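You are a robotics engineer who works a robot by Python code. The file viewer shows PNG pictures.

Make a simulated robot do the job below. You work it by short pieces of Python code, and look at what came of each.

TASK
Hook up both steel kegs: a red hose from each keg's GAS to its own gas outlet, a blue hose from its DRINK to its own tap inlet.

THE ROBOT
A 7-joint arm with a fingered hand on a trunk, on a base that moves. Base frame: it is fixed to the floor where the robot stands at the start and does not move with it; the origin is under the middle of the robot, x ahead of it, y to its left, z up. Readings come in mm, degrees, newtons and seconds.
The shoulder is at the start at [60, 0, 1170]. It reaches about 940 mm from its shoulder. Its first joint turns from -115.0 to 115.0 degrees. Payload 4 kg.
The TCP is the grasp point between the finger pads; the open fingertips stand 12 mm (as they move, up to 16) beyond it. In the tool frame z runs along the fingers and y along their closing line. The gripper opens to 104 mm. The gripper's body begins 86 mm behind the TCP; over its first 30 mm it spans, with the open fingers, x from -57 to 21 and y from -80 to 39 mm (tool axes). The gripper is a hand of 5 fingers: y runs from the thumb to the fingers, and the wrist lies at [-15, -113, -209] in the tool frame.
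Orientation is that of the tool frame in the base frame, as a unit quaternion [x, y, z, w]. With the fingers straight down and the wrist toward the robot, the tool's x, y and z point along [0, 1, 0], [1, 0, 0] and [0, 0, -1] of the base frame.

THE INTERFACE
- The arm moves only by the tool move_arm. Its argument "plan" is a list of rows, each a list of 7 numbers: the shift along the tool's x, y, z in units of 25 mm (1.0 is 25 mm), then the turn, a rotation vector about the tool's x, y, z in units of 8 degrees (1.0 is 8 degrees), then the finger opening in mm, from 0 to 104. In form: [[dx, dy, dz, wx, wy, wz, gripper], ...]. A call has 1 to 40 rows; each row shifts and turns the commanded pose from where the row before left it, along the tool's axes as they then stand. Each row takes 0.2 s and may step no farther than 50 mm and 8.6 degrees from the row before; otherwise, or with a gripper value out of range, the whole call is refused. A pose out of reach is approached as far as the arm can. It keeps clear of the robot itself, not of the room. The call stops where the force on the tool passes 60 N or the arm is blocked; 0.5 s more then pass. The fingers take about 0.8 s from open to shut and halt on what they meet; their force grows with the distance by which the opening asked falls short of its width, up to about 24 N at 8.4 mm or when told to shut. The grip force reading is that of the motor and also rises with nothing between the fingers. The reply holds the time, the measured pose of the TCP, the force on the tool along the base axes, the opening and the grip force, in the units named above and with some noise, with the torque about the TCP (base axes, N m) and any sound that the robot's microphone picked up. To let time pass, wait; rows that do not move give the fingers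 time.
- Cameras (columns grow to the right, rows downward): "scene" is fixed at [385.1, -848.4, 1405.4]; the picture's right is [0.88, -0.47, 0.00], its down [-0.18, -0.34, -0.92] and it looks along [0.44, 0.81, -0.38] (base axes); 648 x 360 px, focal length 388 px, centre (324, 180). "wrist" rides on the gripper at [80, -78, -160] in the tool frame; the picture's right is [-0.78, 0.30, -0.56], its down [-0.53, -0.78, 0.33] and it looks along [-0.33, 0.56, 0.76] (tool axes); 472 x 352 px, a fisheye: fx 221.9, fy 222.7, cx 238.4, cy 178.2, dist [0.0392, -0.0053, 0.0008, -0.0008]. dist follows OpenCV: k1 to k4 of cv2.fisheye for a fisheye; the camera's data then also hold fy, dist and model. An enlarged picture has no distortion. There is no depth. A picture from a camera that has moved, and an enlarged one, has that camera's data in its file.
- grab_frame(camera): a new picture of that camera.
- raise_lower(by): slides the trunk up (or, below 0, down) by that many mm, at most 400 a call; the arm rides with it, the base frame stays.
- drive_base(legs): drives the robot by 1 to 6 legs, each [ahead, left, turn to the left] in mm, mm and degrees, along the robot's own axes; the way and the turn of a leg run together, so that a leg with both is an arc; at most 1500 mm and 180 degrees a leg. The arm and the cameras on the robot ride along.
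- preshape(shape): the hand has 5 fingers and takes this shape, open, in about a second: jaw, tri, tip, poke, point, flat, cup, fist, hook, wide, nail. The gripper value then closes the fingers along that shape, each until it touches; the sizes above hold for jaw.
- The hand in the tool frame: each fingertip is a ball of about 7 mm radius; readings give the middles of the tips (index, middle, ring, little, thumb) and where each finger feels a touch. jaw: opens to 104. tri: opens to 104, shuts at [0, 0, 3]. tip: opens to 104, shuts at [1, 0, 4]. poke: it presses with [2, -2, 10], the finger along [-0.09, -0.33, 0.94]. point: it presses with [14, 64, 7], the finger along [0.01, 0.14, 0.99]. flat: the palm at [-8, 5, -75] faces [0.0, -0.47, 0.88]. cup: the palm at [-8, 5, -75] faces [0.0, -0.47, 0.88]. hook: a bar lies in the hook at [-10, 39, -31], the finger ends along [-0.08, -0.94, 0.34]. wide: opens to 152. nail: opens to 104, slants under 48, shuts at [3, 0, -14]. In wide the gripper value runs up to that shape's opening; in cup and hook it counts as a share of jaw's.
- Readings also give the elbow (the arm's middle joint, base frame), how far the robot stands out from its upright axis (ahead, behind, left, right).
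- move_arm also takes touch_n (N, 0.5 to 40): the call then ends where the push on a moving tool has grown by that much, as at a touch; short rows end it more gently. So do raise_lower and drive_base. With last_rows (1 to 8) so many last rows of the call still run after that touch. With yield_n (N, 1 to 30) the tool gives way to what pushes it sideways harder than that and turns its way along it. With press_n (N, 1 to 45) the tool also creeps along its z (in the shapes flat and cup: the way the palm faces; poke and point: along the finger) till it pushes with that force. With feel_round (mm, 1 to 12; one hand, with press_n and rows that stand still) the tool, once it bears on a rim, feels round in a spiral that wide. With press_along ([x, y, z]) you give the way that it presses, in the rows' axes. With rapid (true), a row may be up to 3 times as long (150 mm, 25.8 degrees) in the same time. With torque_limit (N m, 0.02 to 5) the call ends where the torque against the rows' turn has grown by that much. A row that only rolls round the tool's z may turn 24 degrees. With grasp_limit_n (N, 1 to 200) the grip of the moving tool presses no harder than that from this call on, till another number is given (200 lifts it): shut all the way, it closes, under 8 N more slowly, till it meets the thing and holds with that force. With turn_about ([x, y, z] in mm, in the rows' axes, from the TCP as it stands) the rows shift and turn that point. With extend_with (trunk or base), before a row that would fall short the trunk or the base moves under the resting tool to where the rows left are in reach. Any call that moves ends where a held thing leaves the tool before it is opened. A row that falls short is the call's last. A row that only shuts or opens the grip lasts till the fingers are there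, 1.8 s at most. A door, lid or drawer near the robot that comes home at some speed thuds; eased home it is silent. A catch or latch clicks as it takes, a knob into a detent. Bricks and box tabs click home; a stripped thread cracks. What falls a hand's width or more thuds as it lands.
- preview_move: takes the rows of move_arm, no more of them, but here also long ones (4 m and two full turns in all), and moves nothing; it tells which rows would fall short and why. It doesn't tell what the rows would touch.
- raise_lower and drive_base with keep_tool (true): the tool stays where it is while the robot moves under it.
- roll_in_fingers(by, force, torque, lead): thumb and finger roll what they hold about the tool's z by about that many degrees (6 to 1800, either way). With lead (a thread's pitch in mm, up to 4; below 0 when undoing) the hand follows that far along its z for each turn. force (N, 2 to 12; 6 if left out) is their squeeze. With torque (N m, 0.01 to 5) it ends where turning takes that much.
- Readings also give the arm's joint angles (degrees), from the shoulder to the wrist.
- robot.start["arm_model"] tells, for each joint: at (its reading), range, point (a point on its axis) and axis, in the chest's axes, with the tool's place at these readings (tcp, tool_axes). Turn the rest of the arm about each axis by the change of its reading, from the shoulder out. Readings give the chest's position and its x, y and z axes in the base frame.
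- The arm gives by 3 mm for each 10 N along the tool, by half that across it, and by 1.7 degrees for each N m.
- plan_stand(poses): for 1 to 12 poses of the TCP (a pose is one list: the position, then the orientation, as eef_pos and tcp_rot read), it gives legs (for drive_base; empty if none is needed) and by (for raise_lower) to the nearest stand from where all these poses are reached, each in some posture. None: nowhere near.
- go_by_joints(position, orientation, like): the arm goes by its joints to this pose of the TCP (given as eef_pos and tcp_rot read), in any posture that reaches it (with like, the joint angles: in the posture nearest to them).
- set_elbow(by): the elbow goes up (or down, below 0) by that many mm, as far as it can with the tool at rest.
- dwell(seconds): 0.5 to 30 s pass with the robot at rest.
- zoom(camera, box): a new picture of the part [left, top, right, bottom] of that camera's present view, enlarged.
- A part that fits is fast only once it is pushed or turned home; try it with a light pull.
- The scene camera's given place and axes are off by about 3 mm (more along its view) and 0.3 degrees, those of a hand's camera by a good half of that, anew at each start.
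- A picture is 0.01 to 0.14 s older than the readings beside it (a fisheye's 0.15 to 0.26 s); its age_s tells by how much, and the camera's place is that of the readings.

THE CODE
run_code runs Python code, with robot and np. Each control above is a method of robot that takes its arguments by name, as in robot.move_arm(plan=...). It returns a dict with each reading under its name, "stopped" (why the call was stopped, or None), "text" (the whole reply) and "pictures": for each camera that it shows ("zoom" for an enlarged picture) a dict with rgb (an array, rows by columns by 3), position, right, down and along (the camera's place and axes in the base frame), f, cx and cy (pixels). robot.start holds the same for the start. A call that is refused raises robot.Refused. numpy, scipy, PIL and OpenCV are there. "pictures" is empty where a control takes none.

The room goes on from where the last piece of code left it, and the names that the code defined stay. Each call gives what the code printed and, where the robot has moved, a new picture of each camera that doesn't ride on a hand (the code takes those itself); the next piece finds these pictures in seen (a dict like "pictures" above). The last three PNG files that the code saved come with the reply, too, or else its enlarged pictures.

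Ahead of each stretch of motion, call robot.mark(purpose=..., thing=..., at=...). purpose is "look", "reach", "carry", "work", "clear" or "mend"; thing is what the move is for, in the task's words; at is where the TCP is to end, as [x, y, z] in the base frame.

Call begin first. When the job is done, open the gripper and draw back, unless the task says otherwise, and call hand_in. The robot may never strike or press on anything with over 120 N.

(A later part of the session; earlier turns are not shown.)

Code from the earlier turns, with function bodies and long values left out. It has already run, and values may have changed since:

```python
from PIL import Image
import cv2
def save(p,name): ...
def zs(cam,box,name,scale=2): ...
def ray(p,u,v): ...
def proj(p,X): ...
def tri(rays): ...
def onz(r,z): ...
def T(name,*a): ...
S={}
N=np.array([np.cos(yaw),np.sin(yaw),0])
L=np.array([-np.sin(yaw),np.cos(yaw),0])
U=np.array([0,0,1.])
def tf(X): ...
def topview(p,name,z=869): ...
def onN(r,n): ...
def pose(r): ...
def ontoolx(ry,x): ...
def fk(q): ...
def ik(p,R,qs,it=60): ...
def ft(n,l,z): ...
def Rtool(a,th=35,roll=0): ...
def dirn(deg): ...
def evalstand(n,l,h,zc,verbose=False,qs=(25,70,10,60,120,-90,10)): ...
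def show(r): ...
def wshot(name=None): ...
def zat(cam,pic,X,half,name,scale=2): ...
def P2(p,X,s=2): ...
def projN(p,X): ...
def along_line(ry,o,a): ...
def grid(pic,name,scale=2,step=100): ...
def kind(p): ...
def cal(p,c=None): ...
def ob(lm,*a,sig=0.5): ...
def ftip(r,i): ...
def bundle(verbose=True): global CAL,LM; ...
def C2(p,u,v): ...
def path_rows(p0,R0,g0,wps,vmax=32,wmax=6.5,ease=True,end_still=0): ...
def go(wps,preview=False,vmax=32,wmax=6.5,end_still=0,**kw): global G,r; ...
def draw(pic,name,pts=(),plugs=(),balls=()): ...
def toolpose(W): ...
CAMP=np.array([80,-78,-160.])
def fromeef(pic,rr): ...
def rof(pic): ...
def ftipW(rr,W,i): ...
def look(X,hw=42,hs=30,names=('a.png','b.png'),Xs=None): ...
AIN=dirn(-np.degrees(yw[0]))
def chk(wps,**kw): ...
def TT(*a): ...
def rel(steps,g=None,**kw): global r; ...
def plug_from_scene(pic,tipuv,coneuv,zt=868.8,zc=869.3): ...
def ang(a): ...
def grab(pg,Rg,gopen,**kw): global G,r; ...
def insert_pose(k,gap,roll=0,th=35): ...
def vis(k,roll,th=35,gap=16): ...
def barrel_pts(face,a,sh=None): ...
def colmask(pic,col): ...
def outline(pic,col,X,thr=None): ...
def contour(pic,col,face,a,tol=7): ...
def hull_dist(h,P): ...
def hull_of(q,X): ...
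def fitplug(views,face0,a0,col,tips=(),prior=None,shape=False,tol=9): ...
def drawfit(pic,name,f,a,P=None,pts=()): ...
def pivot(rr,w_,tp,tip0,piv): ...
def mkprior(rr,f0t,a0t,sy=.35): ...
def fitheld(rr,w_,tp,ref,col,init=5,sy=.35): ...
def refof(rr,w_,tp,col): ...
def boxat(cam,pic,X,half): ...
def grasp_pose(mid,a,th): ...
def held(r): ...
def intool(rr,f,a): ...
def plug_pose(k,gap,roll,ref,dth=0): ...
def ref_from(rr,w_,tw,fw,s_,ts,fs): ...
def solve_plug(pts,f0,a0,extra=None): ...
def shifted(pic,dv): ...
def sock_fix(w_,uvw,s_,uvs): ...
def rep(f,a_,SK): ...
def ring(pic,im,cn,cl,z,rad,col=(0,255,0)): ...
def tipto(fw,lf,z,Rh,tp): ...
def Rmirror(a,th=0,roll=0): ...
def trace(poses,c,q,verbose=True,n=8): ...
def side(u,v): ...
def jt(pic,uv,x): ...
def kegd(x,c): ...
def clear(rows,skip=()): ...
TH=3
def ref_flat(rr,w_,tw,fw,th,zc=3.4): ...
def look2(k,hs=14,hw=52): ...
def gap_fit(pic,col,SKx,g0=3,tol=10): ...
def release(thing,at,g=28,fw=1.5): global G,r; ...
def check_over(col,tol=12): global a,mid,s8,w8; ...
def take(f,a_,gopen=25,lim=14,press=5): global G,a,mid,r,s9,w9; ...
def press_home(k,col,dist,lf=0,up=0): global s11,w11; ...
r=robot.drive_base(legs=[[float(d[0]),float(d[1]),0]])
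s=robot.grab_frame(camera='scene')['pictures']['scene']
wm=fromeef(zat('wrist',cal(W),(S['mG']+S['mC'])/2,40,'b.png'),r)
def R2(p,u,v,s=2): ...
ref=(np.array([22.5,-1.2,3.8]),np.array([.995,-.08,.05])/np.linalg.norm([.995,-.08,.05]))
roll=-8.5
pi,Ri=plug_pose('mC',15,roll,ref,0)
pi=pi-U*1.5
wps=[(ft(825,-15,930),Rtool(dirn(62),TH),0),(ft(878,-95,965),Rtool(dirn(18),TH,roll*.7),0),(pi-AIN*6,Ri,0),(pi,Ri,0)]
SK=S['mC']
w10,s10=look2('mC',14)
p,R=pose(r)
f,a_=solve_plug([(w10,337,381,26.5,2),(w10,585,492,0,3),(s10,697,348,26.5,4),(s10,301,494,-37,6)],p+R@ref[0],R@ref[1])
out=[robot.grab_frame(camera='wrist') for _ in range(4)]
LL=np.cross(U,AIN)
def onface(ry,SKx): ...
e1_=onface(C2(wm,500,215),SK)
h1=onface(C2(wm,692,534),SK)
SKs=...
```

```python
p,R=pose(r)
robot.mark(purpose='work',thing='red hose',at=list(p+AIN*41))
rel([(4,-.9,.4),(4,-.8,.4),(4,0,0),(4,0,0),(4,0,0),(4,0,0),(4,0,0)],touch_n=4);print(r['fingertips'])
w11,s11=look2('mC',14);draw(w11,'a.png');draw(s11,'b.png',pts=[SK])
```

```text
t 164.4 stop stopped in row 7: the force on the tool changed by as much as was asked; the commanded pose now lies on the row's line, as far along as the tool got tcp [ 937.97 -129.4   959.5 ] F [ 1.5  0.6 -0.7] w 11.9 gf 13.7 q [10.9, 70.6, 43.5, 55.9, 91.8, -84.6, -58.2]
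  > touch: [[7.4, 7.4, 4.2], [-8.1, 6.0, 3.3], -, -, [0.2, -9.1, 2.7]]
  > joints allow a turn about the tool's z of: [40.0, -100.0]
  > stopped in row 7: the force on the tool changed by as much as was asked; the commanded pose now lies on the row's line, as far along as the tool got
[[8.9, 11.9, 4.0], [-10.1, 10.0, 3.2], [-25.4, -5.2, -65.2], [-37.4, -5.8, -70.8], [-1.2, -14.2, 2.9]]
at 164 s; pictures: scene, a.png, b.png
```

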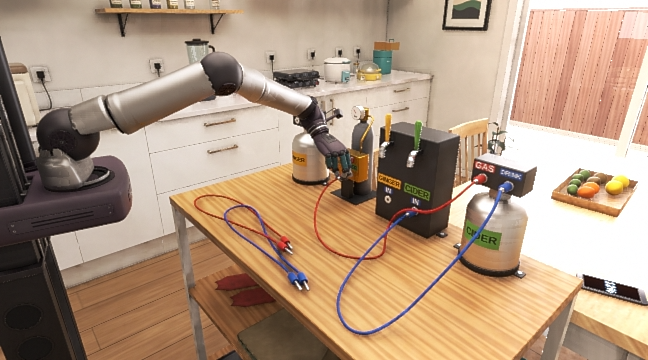

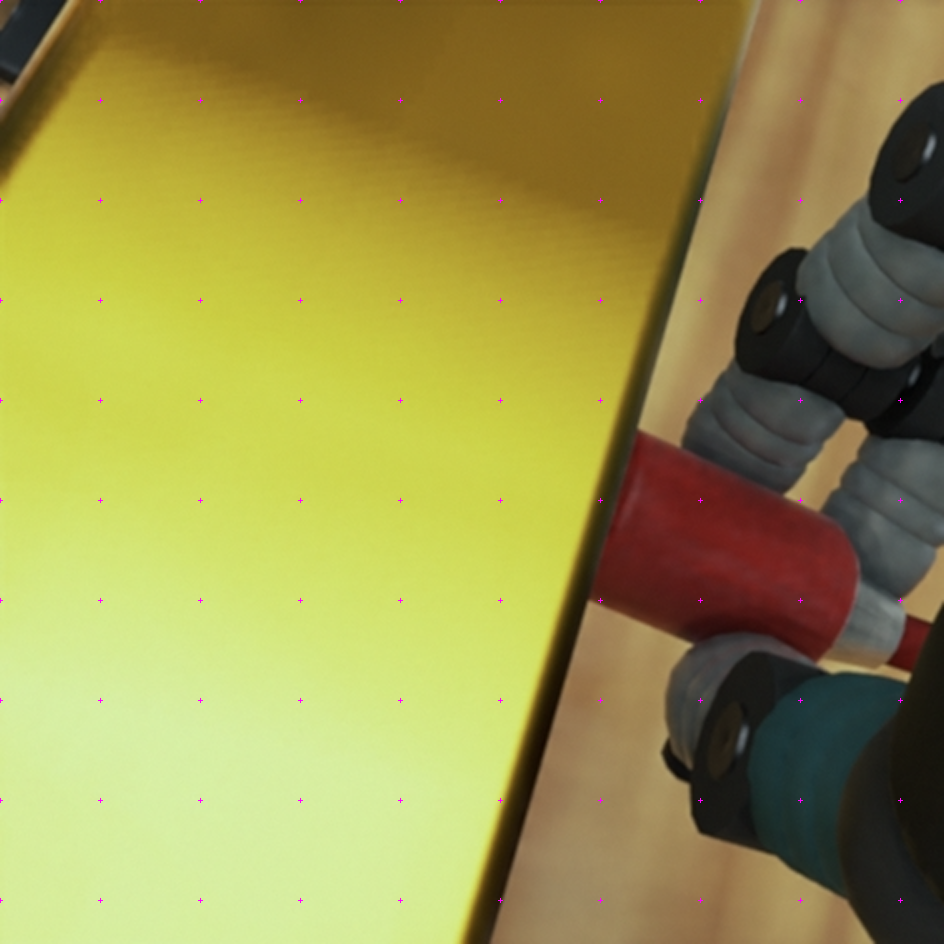

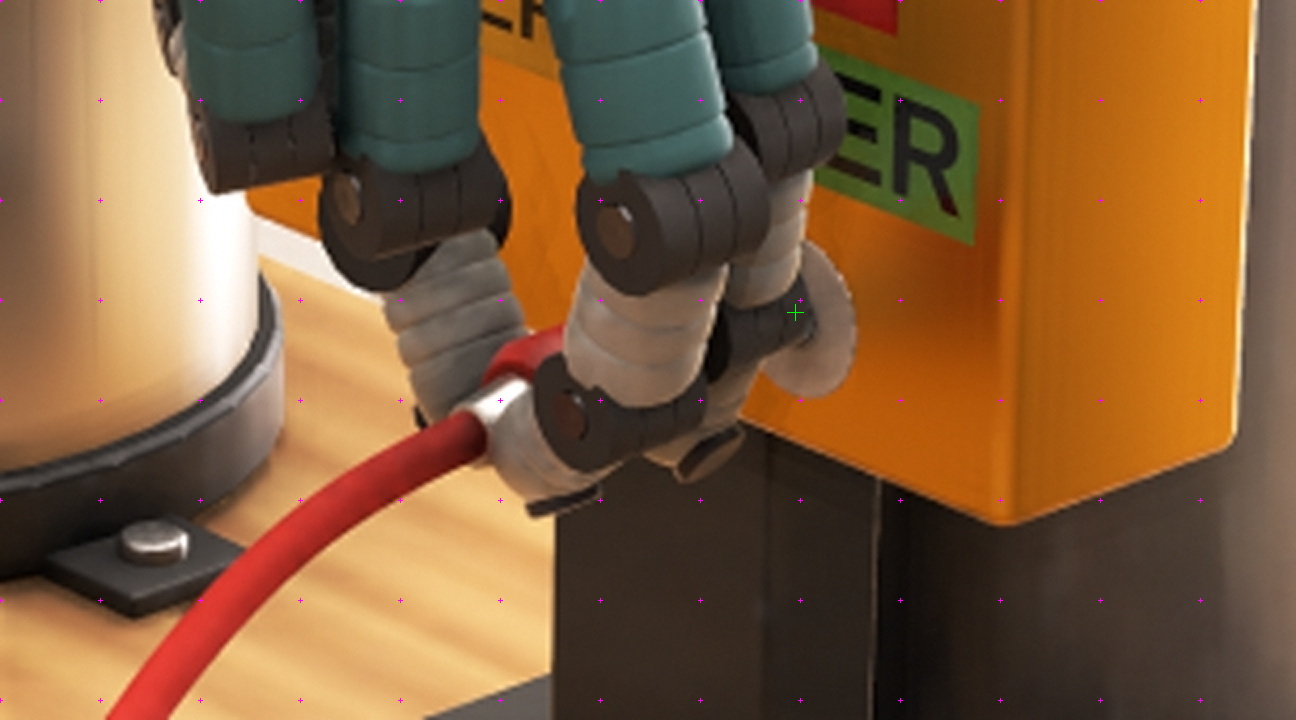

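```python
p,R=pose(r)
SK=SKs.copy()
for g in (16,18,20): print(g,P2(cal(s11),SK-AIN*(g+37)))
f,a_,Ps=fitplug([w11],p+R@np.array([23,-1.3,3.]),R@ref[1],'r',prior=lambda f,a:np.tile([(f+a*(-(f-SK)@AIN)-SK)[2]/.5,a[2]*57/2],20));rep(f,a_,SK);print('gap',(SK-f)@AIN);drawfit(w11,'a.png',f,a_,Ps[0]);drawfit(s11,'b.png',f,a_,pts=[f-a_*37])
chk([(p+AIN*22,R,0)])
```

```text
16 [471.66 423.23]
18 [459.11 427.39]
20 [446.54 431.56]
ball centre from socket (fwd,left,up) [7.02 0.04 0.01] pitch 0.1 yaw 1.1
gap 19.471004146737823
clearance [(('thumb', 'manif'), 4), (('cam', 'gas'), 6), (('tMid', 'manif'), 7), (('iPIP', 'manif'), 9), (('tIP', 'manif'), 9), (('brk', 'gas'), 12), (('palm', 'manif'), 14)] q [  8.  74.  43.  47.  92. -85. -62.]
1 every row is in reach
at 164 s; pictures: scene, a.png, b.png
```

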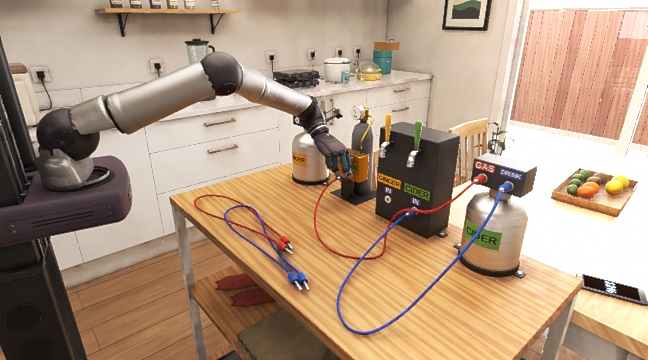

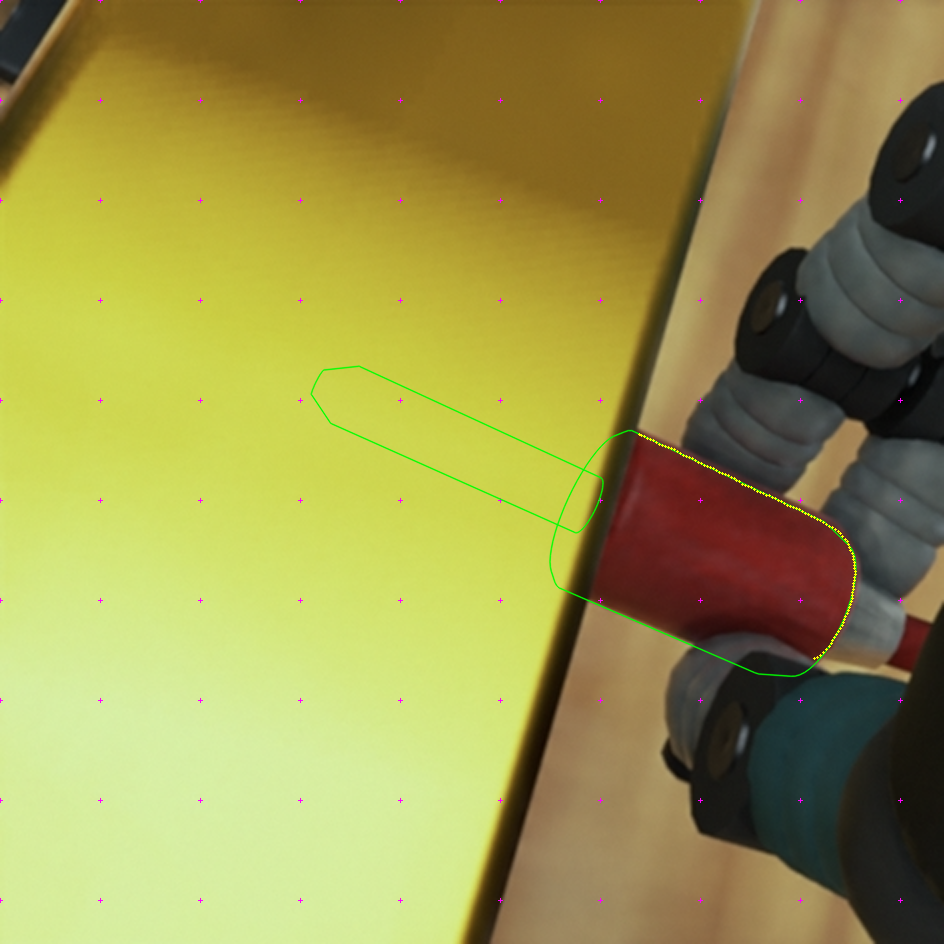

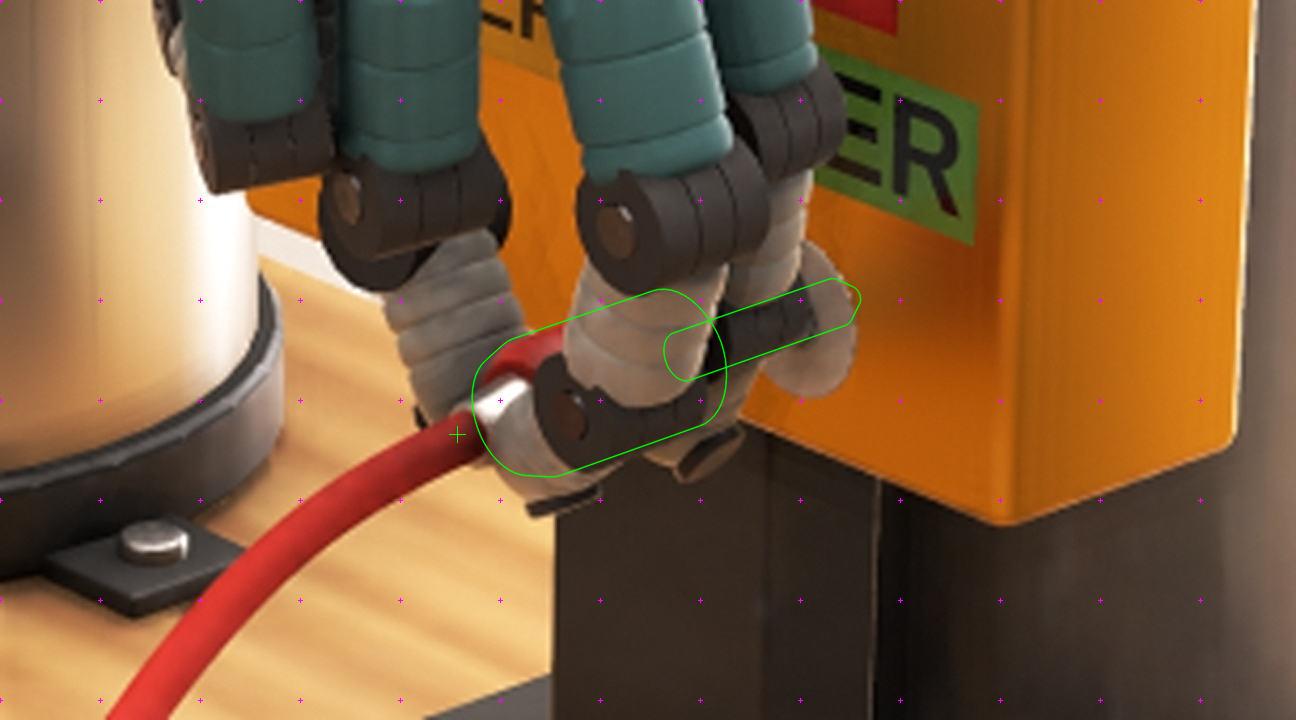

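```python
W=wshot('a.png')
sz=zat('scene',cal(s),ft(1000,-60,1120),28,'b.png');draw(sz,'b.png',pts=[p+R@CAMP,ft(1050,-97,1090),ft(1050,-97,1130)])
```

```text
at 164 s; pictures: a.png, b.png
```

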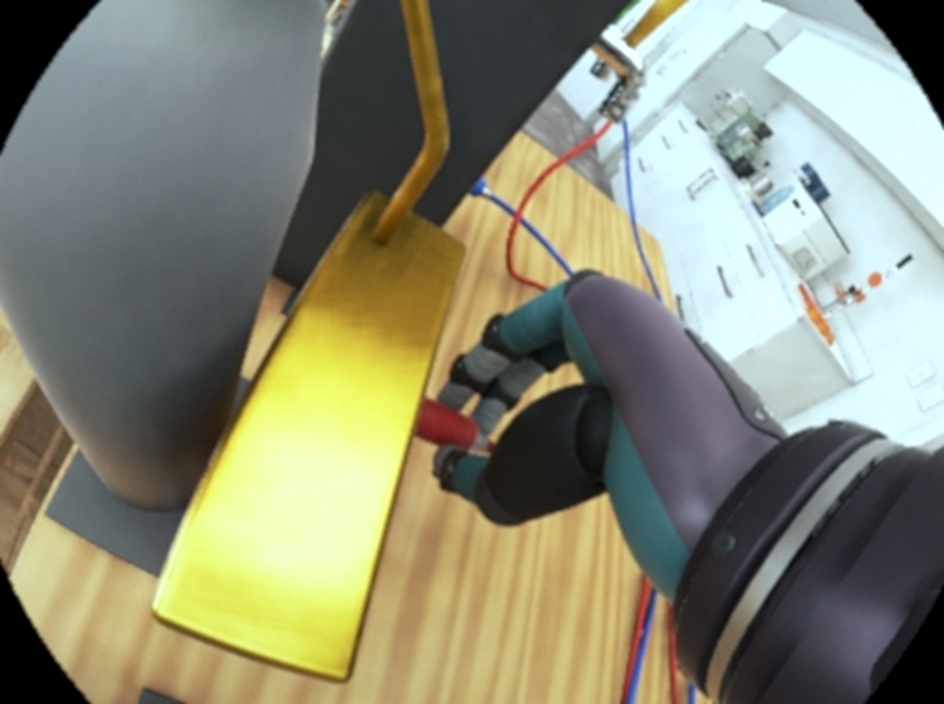

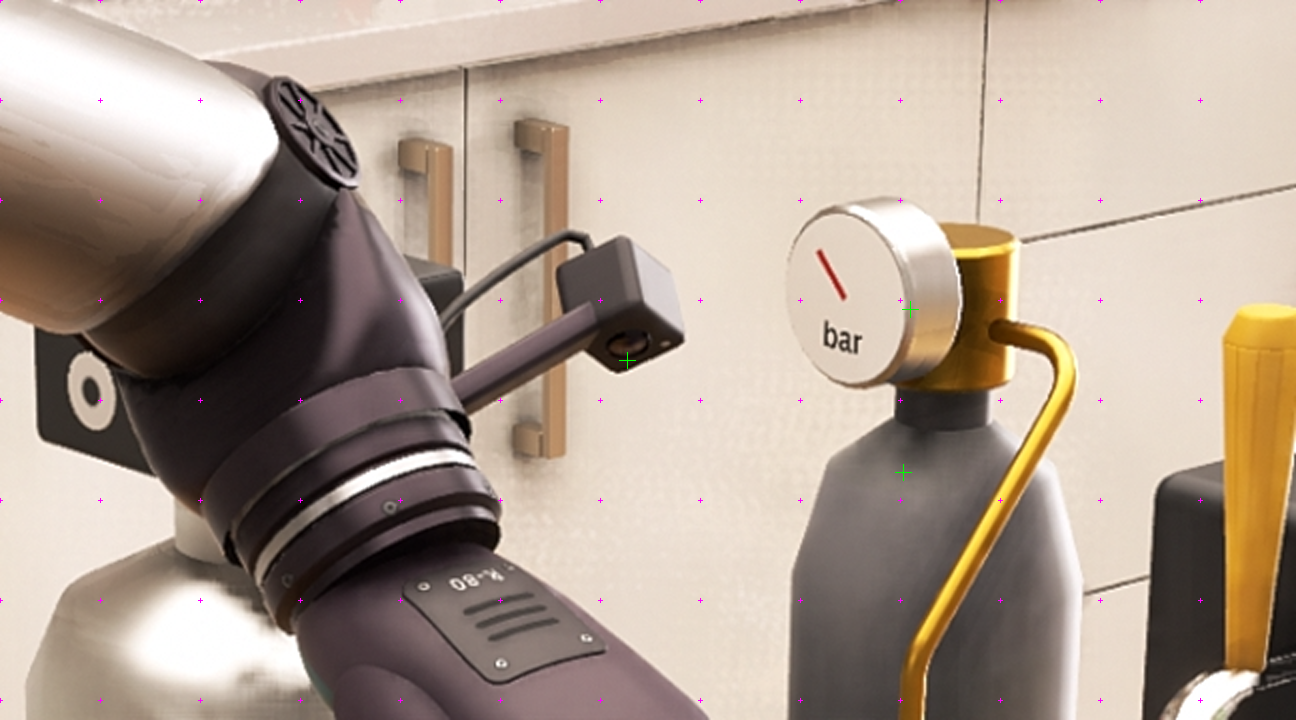

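```python
p,R=pose(r)
robot.mark(purpose='work',thing='red hose',at=list(p+AIN*19))
dist=28;n=7;st=(dist-4)/n
rel([(0,0,0),(2,.4,.3),(2,.4,.3)]+[(st,0,0)]*n+[(0,0,0)],touch_n=26,grasp_limit_n=200);print(r['fingertips'])
w11,s11=look2('mC',14);draw(w11,'a.png');drawfit(s11,'b.png',SK,AIN,pts=[SK-AIN*37])
```

```text
t 166.9 stop None tcp [ 958.13 -128.22  960.9 ] F [-18.7   0.9   0.2] w 8.6 gf 24.2 q [7.3, 74.5, 43.1, 45.9, 92.0, -86.2, -63.0]
  > touch: [[9.0, 7.9, 3.9], [-9.0, 7.0, 2.6], -, -, [-1.6, -8.5, 2.6]]
  > joints allow a turn about the tool's z of: [20.0, -100.0]
  > heard: snap
[[8.9, 11.9, 4.0], [-9.8, 11.0, 3.8], [-25.4, -5.2, -65.2], [-37.4, -5.8, -70.8], [-3.0, -13.1, 3.7]]
at 167 s; pictures: scene, a.png, b.png
```

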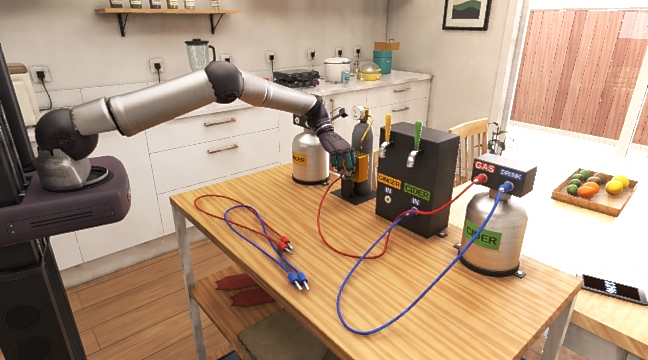

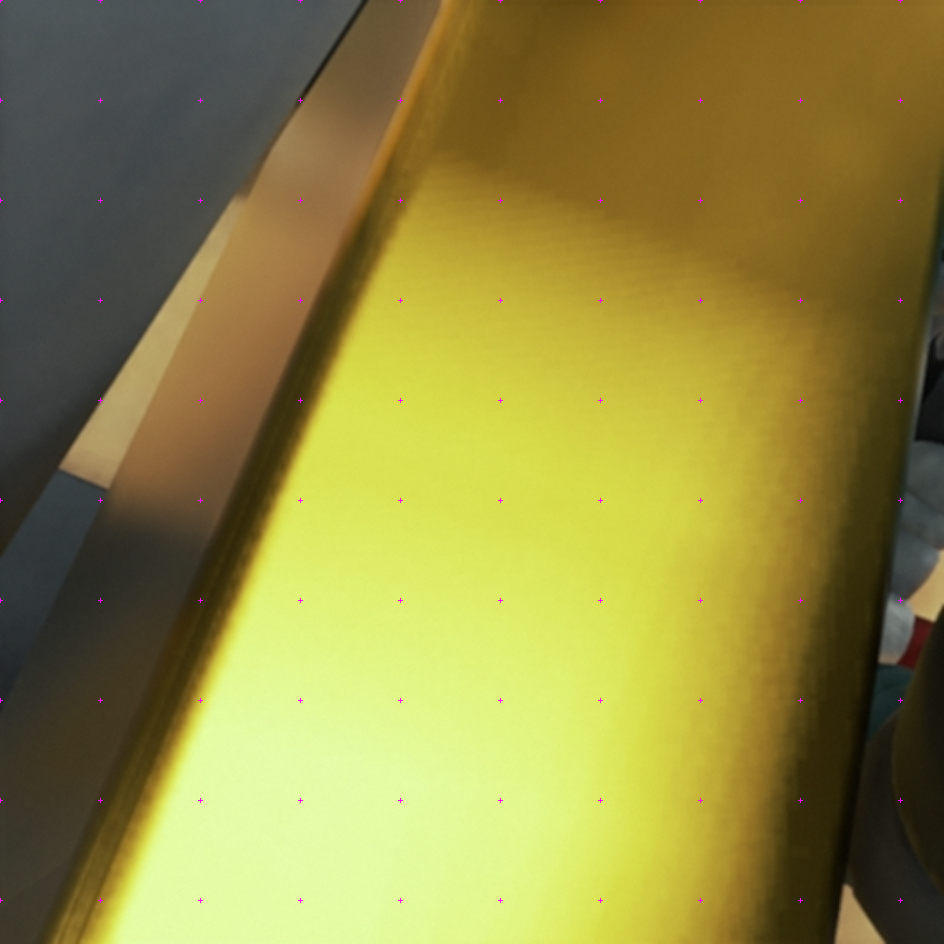

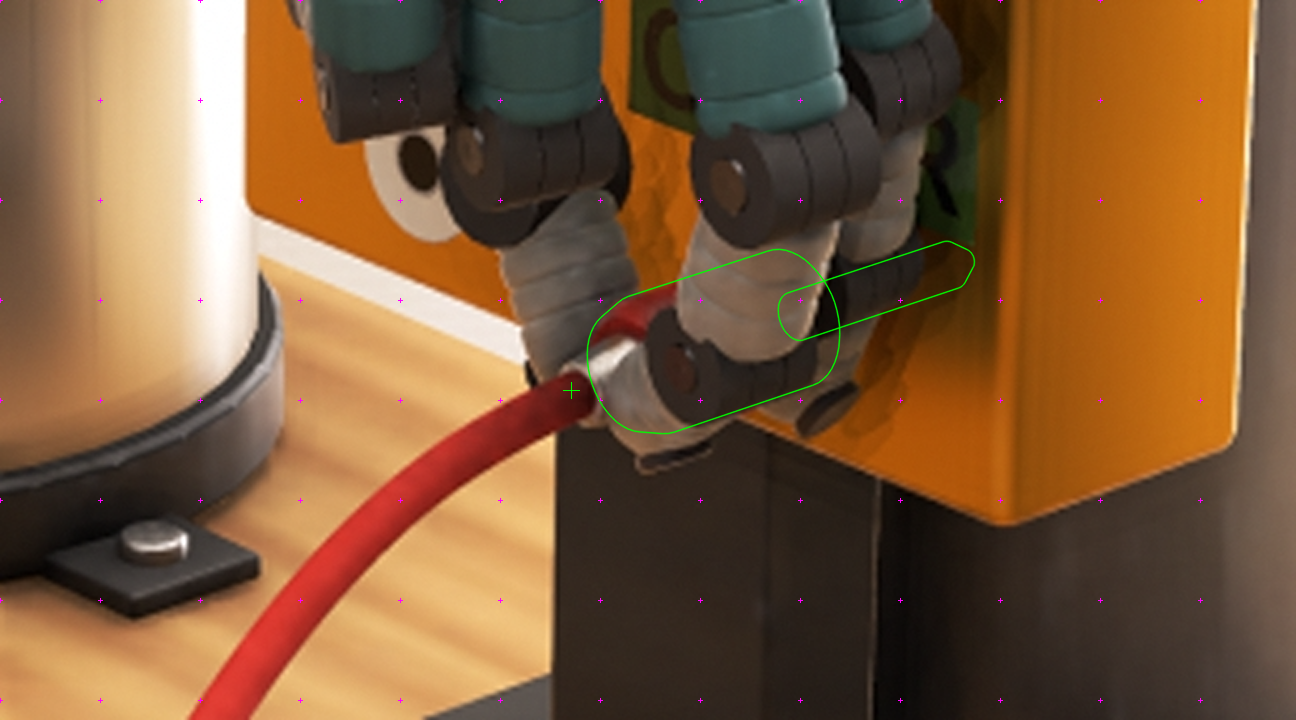

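```python
p,R=pose(r)
robot.mark(purpose='work',thing='red hose',at=list(p-AIN*12.5))
rel([(-4,0,0),(-4,0,0),(-4.5,0,0),(0,0,0),(0,0,0),(0,0,0)])
w11,s11=look2('mC',14);drawfit(s11,'b.png',SK,AIN,pts=[SK-AIN*37])
zr=zat('scene',cal(s),ft(678,-190,869),12,'a.png');draw(zr,'a.png')
zb=zat('scene',cal(s),ft(615,-330,869),14,'c.png');draw(zb,'c.png')
```

```text
t 168.1 stop None tcp [ 952.66 -128.83  961.3 ] F [ 1.4  1.6 -1.2] w 7.2 gf 24.4 q [9.0, 72.6, 43.3, 50.5, 91.8, -85.2, -60.7]
  > mean force: [3.92, 1.08, -0.23]
  > touch: [[10.9, 8.2, 4.5], [-3.2, 5.9, 3.1], -, -, [3.3, -8.7, 2.9]]
  > joints allow a turn about the tool's z of: [30.0, -100.0]
at 168 s; pictures: scene, b.png, a.png, c.png
```

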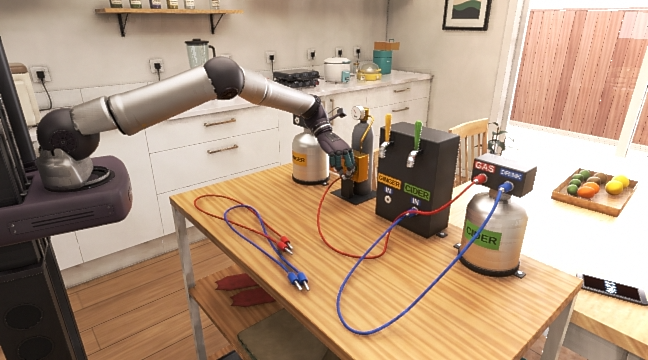

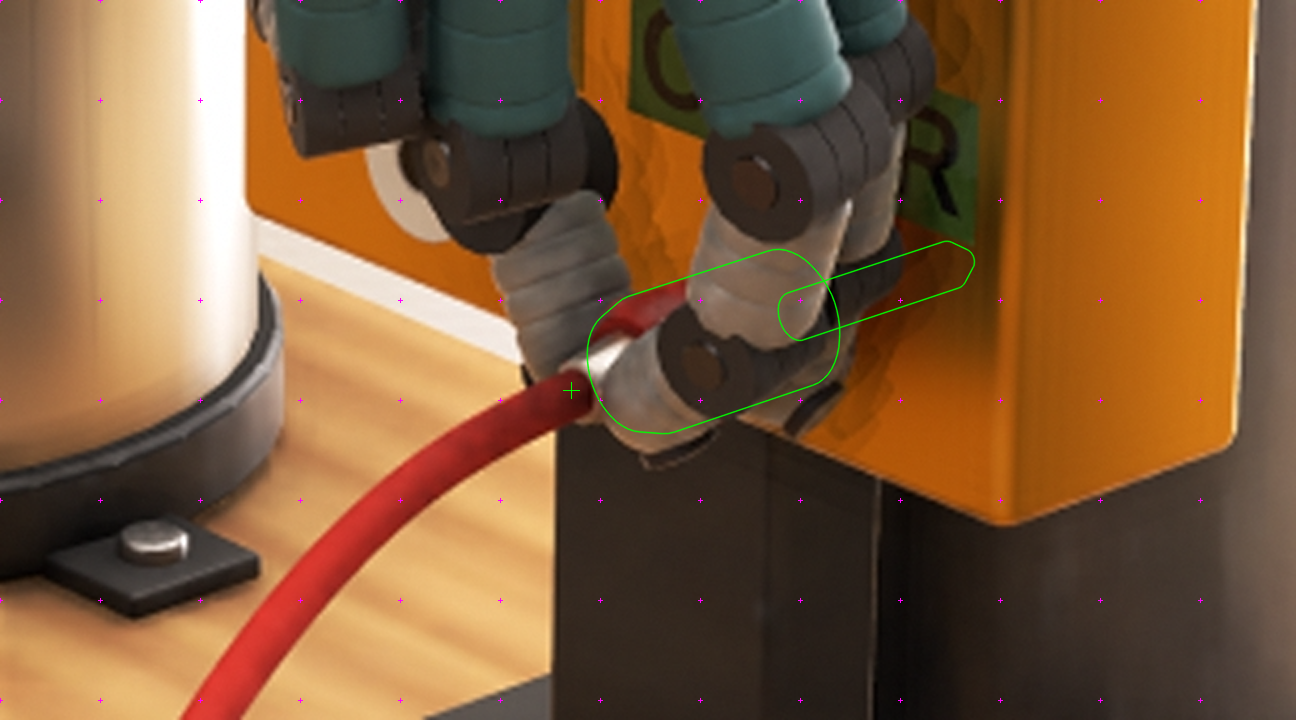

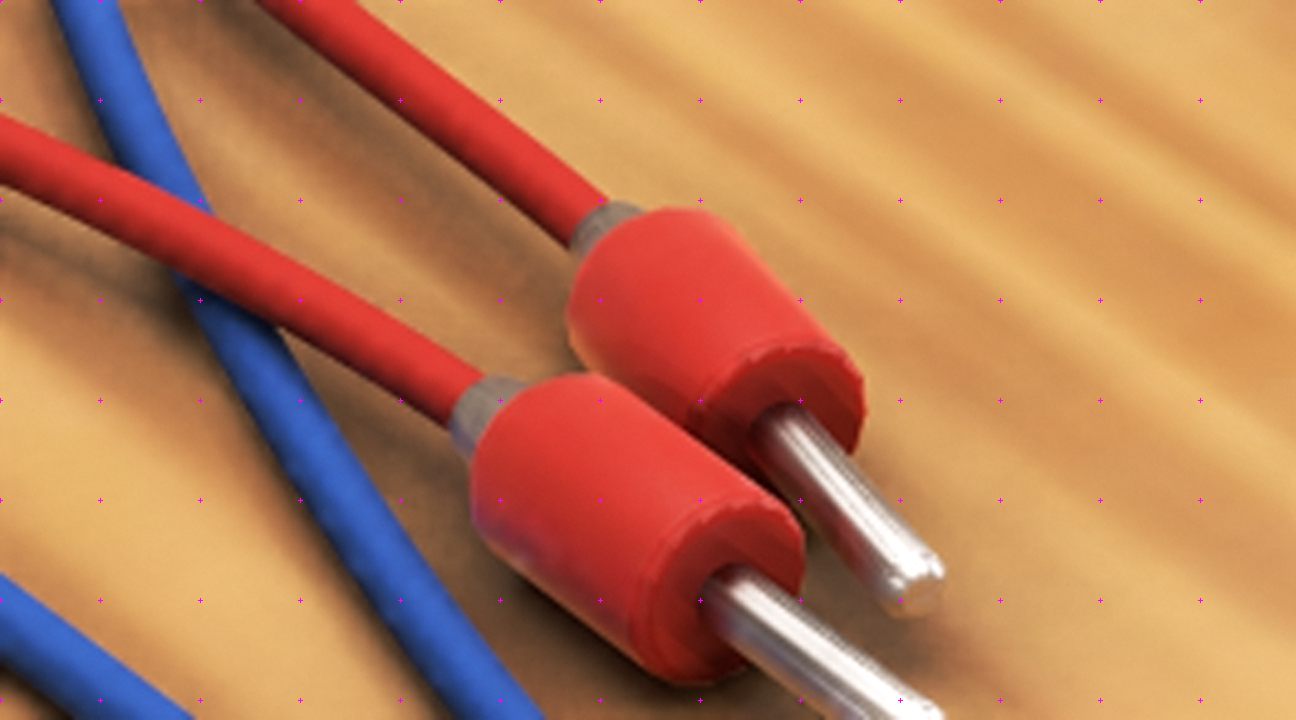

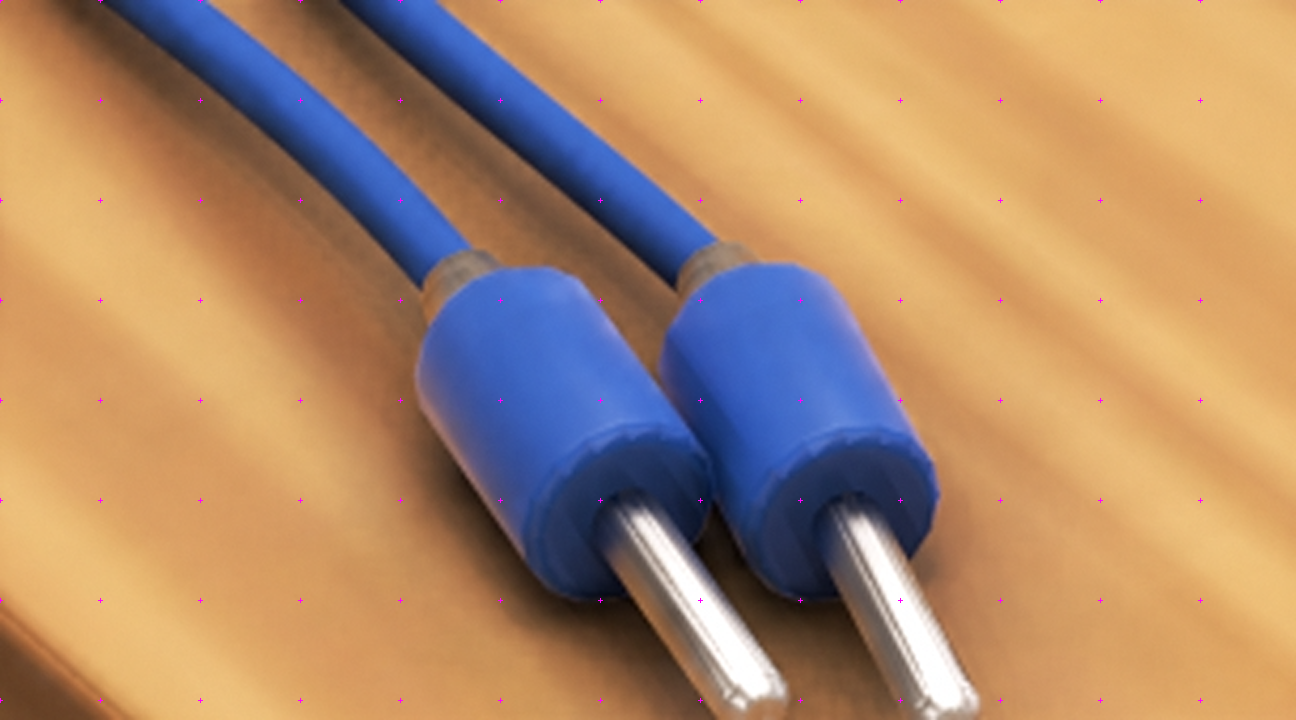

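```python
def flat(pic,tip,face):
    t=onz(C2(pic,*tip),869.1);f=onz(C2(pic,*face),869.1);a=t-f;ln=np.linalg.norm(a);a/=ln;m=f-a*13.75;print(tf(m),round(ang(a),1),round(ln,1));return m,a
PL={}
PL['R2b']=flat(zr,(908,578),(783,432));PL['R2a']=flat(zr,(908,728),(729,596))
PL['B1b']=flat(zb,(937,700),(845,522));PL['B1a']=flat(zb,(750,690),(623,520))
draw(zr,'a.png',plugs=[PL['R2b'],PL['R2a']])
s=robot.grab_frame(camera='scene')['pictures']['scene']
zz=zat('scene',cal(s),ft(660,-215,869),36,'b.png')
def plan(pic,name,n0=560,n1=760,l0=-400,l1=-40,sc=3.5,z=866,balls=(),plugs=()):
    q=cal(pic);nn=np.arange(n1,n0,-1/sc);ll=np.arange(l1,l0,-1/sc)
    Gd=nn[:,None,None]*N+ll[None,:,None]*L+np.array([0,0,z]);uv=projN(q,Gd.reshape(-1,3)).reshape(len(nn),len(ll),2).astype(np.float32)
    im=cv2.remap(pic['rgb'],uv[...,0],uv[...,1],cv2.INTER_CUBIC);px=lambda t:(int((l1-t[1])*sc),int((n1-t[0])*sc))
    for n_ in range(n0//20*20,n1,20): cv2.line(im,px((n_,l1)),px((n_,l0)),(90,90,90),1);cv2.putText(im,str(n_),px((n_+1,l1-1)),0,.45,(255,255,255),1)
    for l_ in range(l0//20*20,l1,20): cv2.line(im,px((n0,l_)),px((n1,l_)),(90,90,90),1);cv2.putText(im,str(l_),px((n0+2,l_-1)),0,.45,(255,255,255),1)
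    for m,a in plugs:
        y=np.cross(a,U)
        for pts in ([(13.75,8.6),(13.75,-8.6),(-13.75,-8.6),(-13.75,8.6)],[(13.75,3),(43,3),(43,-3),(13.75,-3)],[(-13.75,6),(-23,4.3),(-23,-4.3),(-13.75,-6)]):
            cv2.polylines(im,[np.array([px(tf(m+a*u+y*v)) for u,v in pts])],True,(0,255,0),1,cv2.LINE_AA)
    for X,col in balls: cv2.circle(im,px(tf(X)),int(7*sc),col,1,cv2.LINE_AA)
    Image.fromarray(im).save(name)
plan(zz,'c.png',plugs=list(PL.values()))
```

```text
[ 683.11 -193.84  869.1 ] -102.4 26.4
[ 661.57 -211.56  869.1 ] -91.1 26.0
[ 618.61 -346.85  869.1 ] -110.7 25.3
[ 602.52 -333.58  869.1 ] -102.8 25.7
at 168 s; pictures: a.png, b.png, c.png
```

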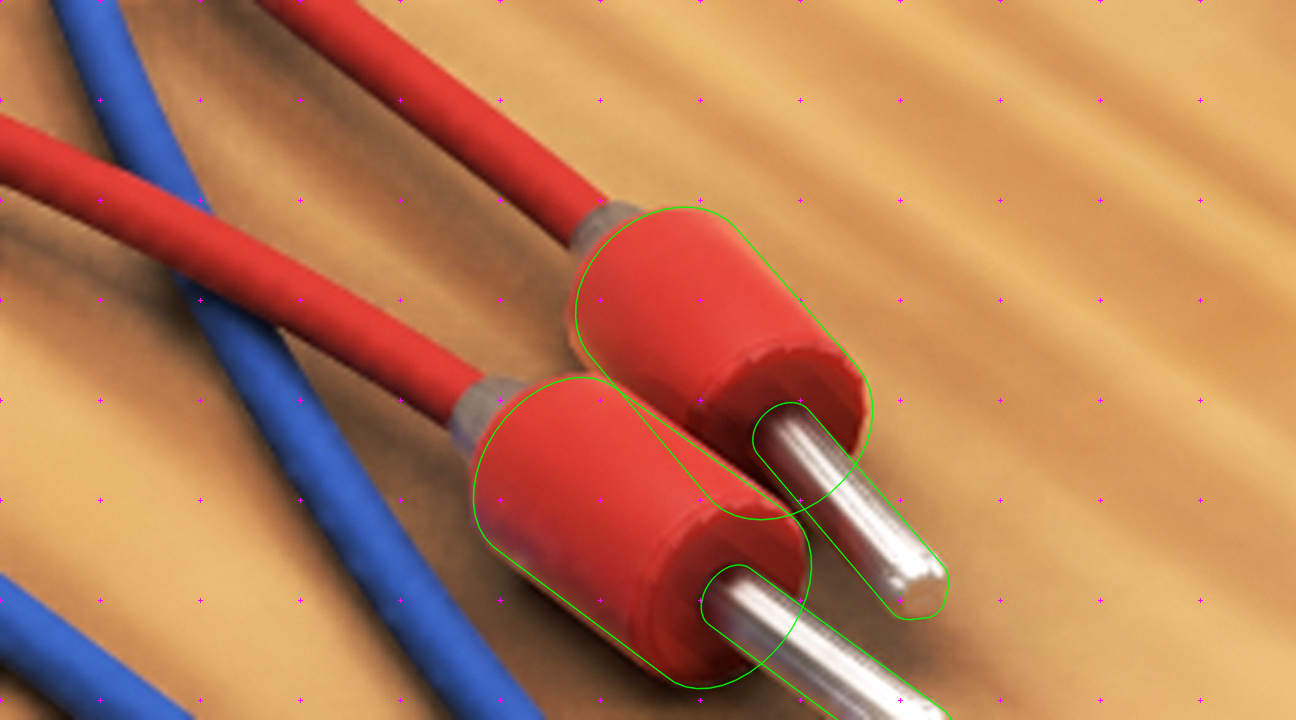

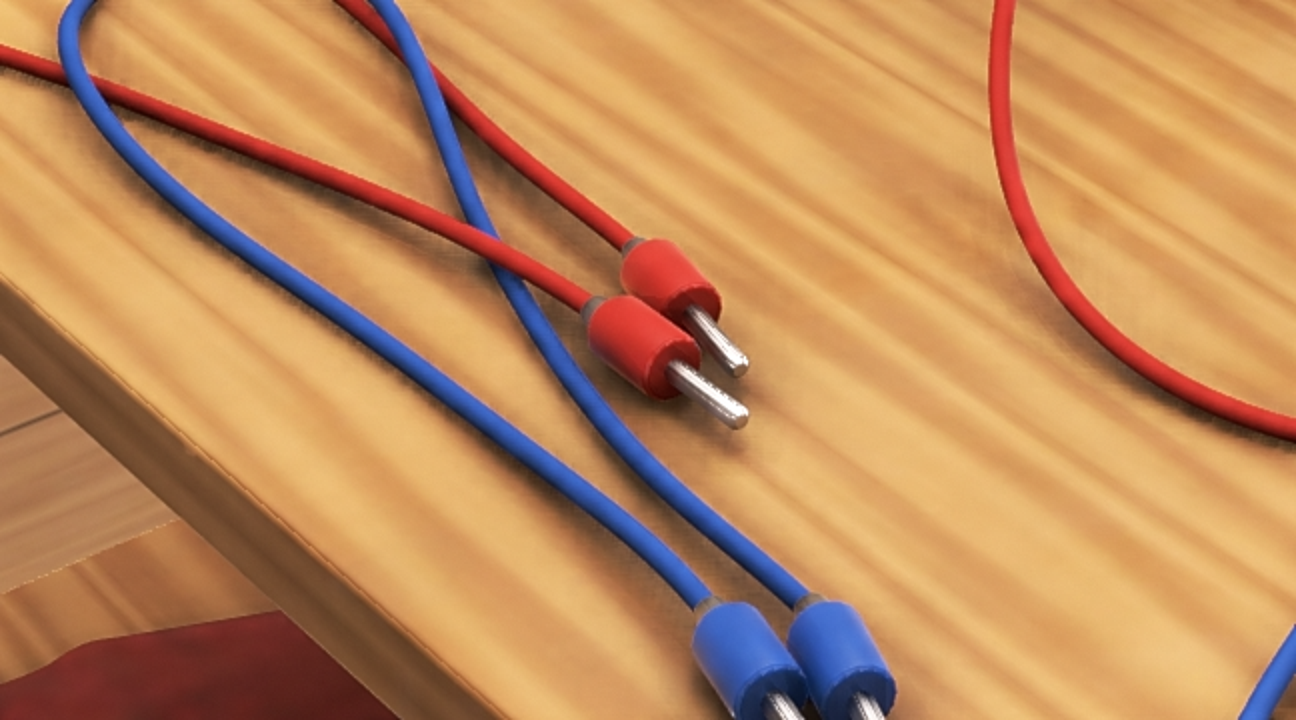

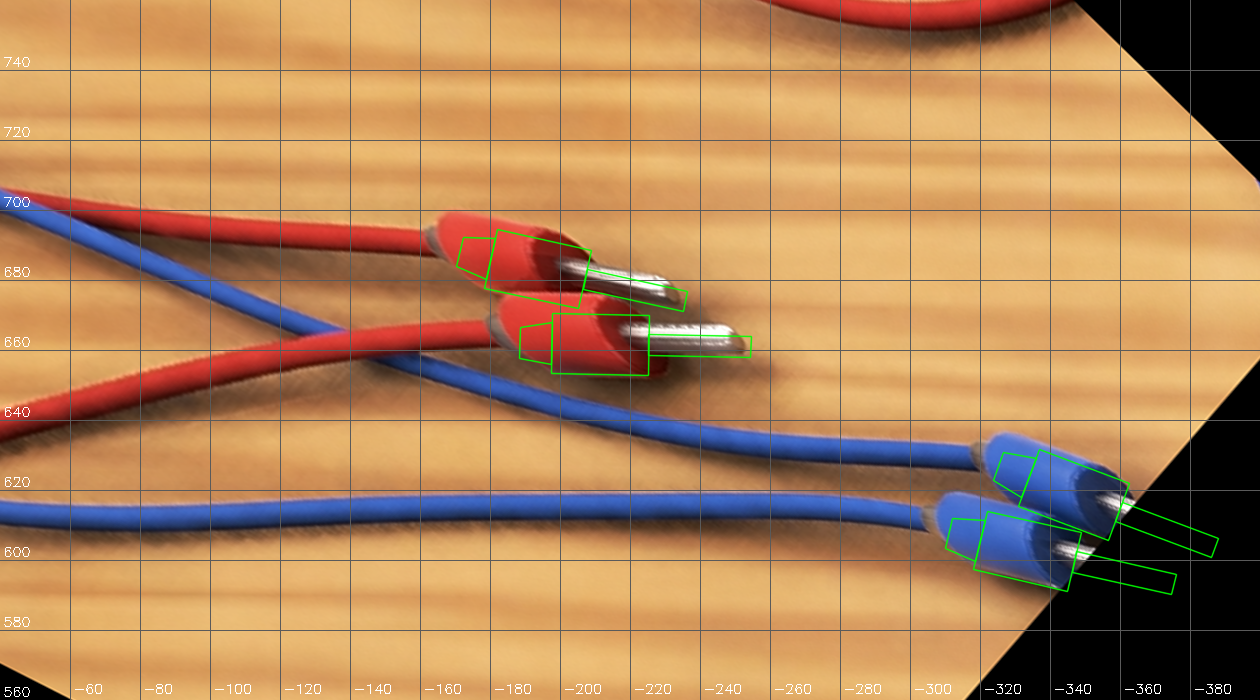

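```python
p,R=pose(r)
IDX=np.array([7.,19.5,4.])
def at_index(n,l,deg,z=873.3,off=None):
    R_=Rtool(dirn(deg),TH);P_=ft(n,l,0)-R_@(IDX if off is None else off);P_[2]=z;return P_,R_
pA,RA=at_index(674.5,-170,-93)
wps=[(p-AIN*22+U*30,R,24),(ft(860,-135,1010),Rtool(dirn(-14),TH,-3),25),(ft(760,-155,985),Rtool(dirn(-58),TH),25),(pA+U*55,Rtool(dirn(-90),TH),25),(pA+U*22,RA,25)]
chk(wps)
c=np.array(r['chest position']);q=np.array(r['joint angles'])
qq=trace([(str(i),w[0],w[1]) for i,w in enumerate(wps)]+[('-120',pA,Rtool(dirn(-122),TH))],c,q)
```

```text
clearance [(('cam', 'gas'), -4), (('brk', 'gas'), 15), (('tMid', 'manif'), 21), (('thumb', 'manif'), 22), (('iPIP', 'manif'), 23), (('tIP', 'manif'), 23), (('cuff', 'gas'), 32)] q [ 34.  67.  42.  77. 134. -92.   9.]
19 every row is in reach
0 [ 10.  66.  39.  58.  98. -84. -59.] 0.0 0.0 elbow [ 599.  -57. 1314.] wrist [ 915.   15. 1181.]
1 [ 17.  56.  40.  72. 107. -84. -52.] 0.0 0.0 elbow [ 558.  -78. 1364.] wrist [ 865.   -8. 1212.]
2 [ 24.  57.  39.  75. 126. -95. -20.] 0.0 0.0 elbow [ 538. -111. 1362.] wrist [ 842.  -73. 1193.]
3 [ 36.  64.  46.  78. 132. -95.   7.] 0.0 0.0 elbow [ 512. -173. 1320.] wrist [ 808. -138. 1136.]
4 [ 38.  71.  49.  77. 128. -95.  12.] 0.0 0.0 elbow [ 514. -191. 1286.] wrist [ 809. -144. 1103.]
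-120 [ 45.  80.  59.  70. 131. -97.  34.] 0.0 0.0 elbow [ 488. -227. 1229.] wrist [ 804. -202. 1081.]
at 168 s; pictures: scene
```

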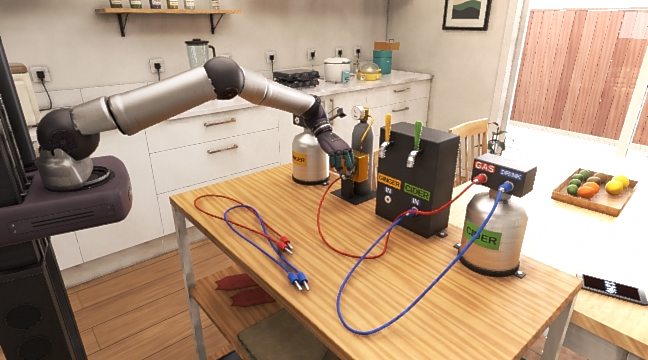

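```python
wps=[(p-AIN*22+U*30,R,24),(ft(865,-128,1005),Rtool(dirn(-7),TH,-6),25),(ft(770,-145,990),Rtool(dirn(-48),TH,-2),25),(pA+U*55,Rtool(dirn(-88),TH),25),(pA+U*22,RA,25)]
chk(wps)
release('red hose',p-AIN*22+U*30,g=24)
robot.mark(purpose='reach',thing='red hose',at=list(pA))
go(wps,vmax=36,wmax=6.5,end_still=2);print(r['fingertips'])
mid,a=PL['R2b']
w8,s8=look(mid+U*5,hw=50,hs=26);draw(w8,'a.png',plugs=[PL['R2b'],PL['R2a']],balls=[ftip(r,i)-U*22 for i in (0,1,4)]);draw(s8,'b.png',plugs=[PL['R2b'],PL['R2a']],balls=[ftip(r,i) for i in (0,1,4)])
sc=zat('scene',cal(s),S['mC']-AIN*20,14,'c.png');drawfit(sc,'c.png',SK,AIN)
```

```text
clearance [(('cam', 'gas'), 6), (('brk', 'gas'), 15), (('tMid', 'manif'), 21), (('thumb', 'manif'), 22), (('iPIP', 'manif'), 23), (('tIP', 'manif'), 24), (('cuff', 'gas'), 32)] q [ 34.  67.  41.  77. 135. -91.   8.]
19 every row is in reach
t 169.1 stop None tcp [ 952.12 -127.58  960.4 ] F [ 0.6  1.1 -0.9] w 26.5 gf 0.2 q [8.8, 72.8, 43.3, 50.2, 91.8, -85.3, -60.9]
  > joints allow a turn about the tool's z of: [30.0, -100.0]
t 173.6 stop None tcp [ 696.05 -164.98  894.4 ] F [ 0.1 -0.5  1.1] w 26.6 gf 0.1 q [34.3, 67.0, 41.8, 76.2, 134.0, -91.9, 8.7]
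  > mean force: [0.17, 0.08, -0.01]
  > joints allow a turn about the tool's z of: [190.0, -360.0]
  err [ 1.7  -1.15 -0.9 ] [-0.16 -0.16  0.07]
[[9.1, 18.5, 4.9], [-9.0, 19.2, 3.4], [-25.2, -6.7, -56.2], [-35.6, -7.7, -62.9], [0.5, -19.7, 4.4]]
at 174 s; pictures: scene, a.png, b.png, c.png
```

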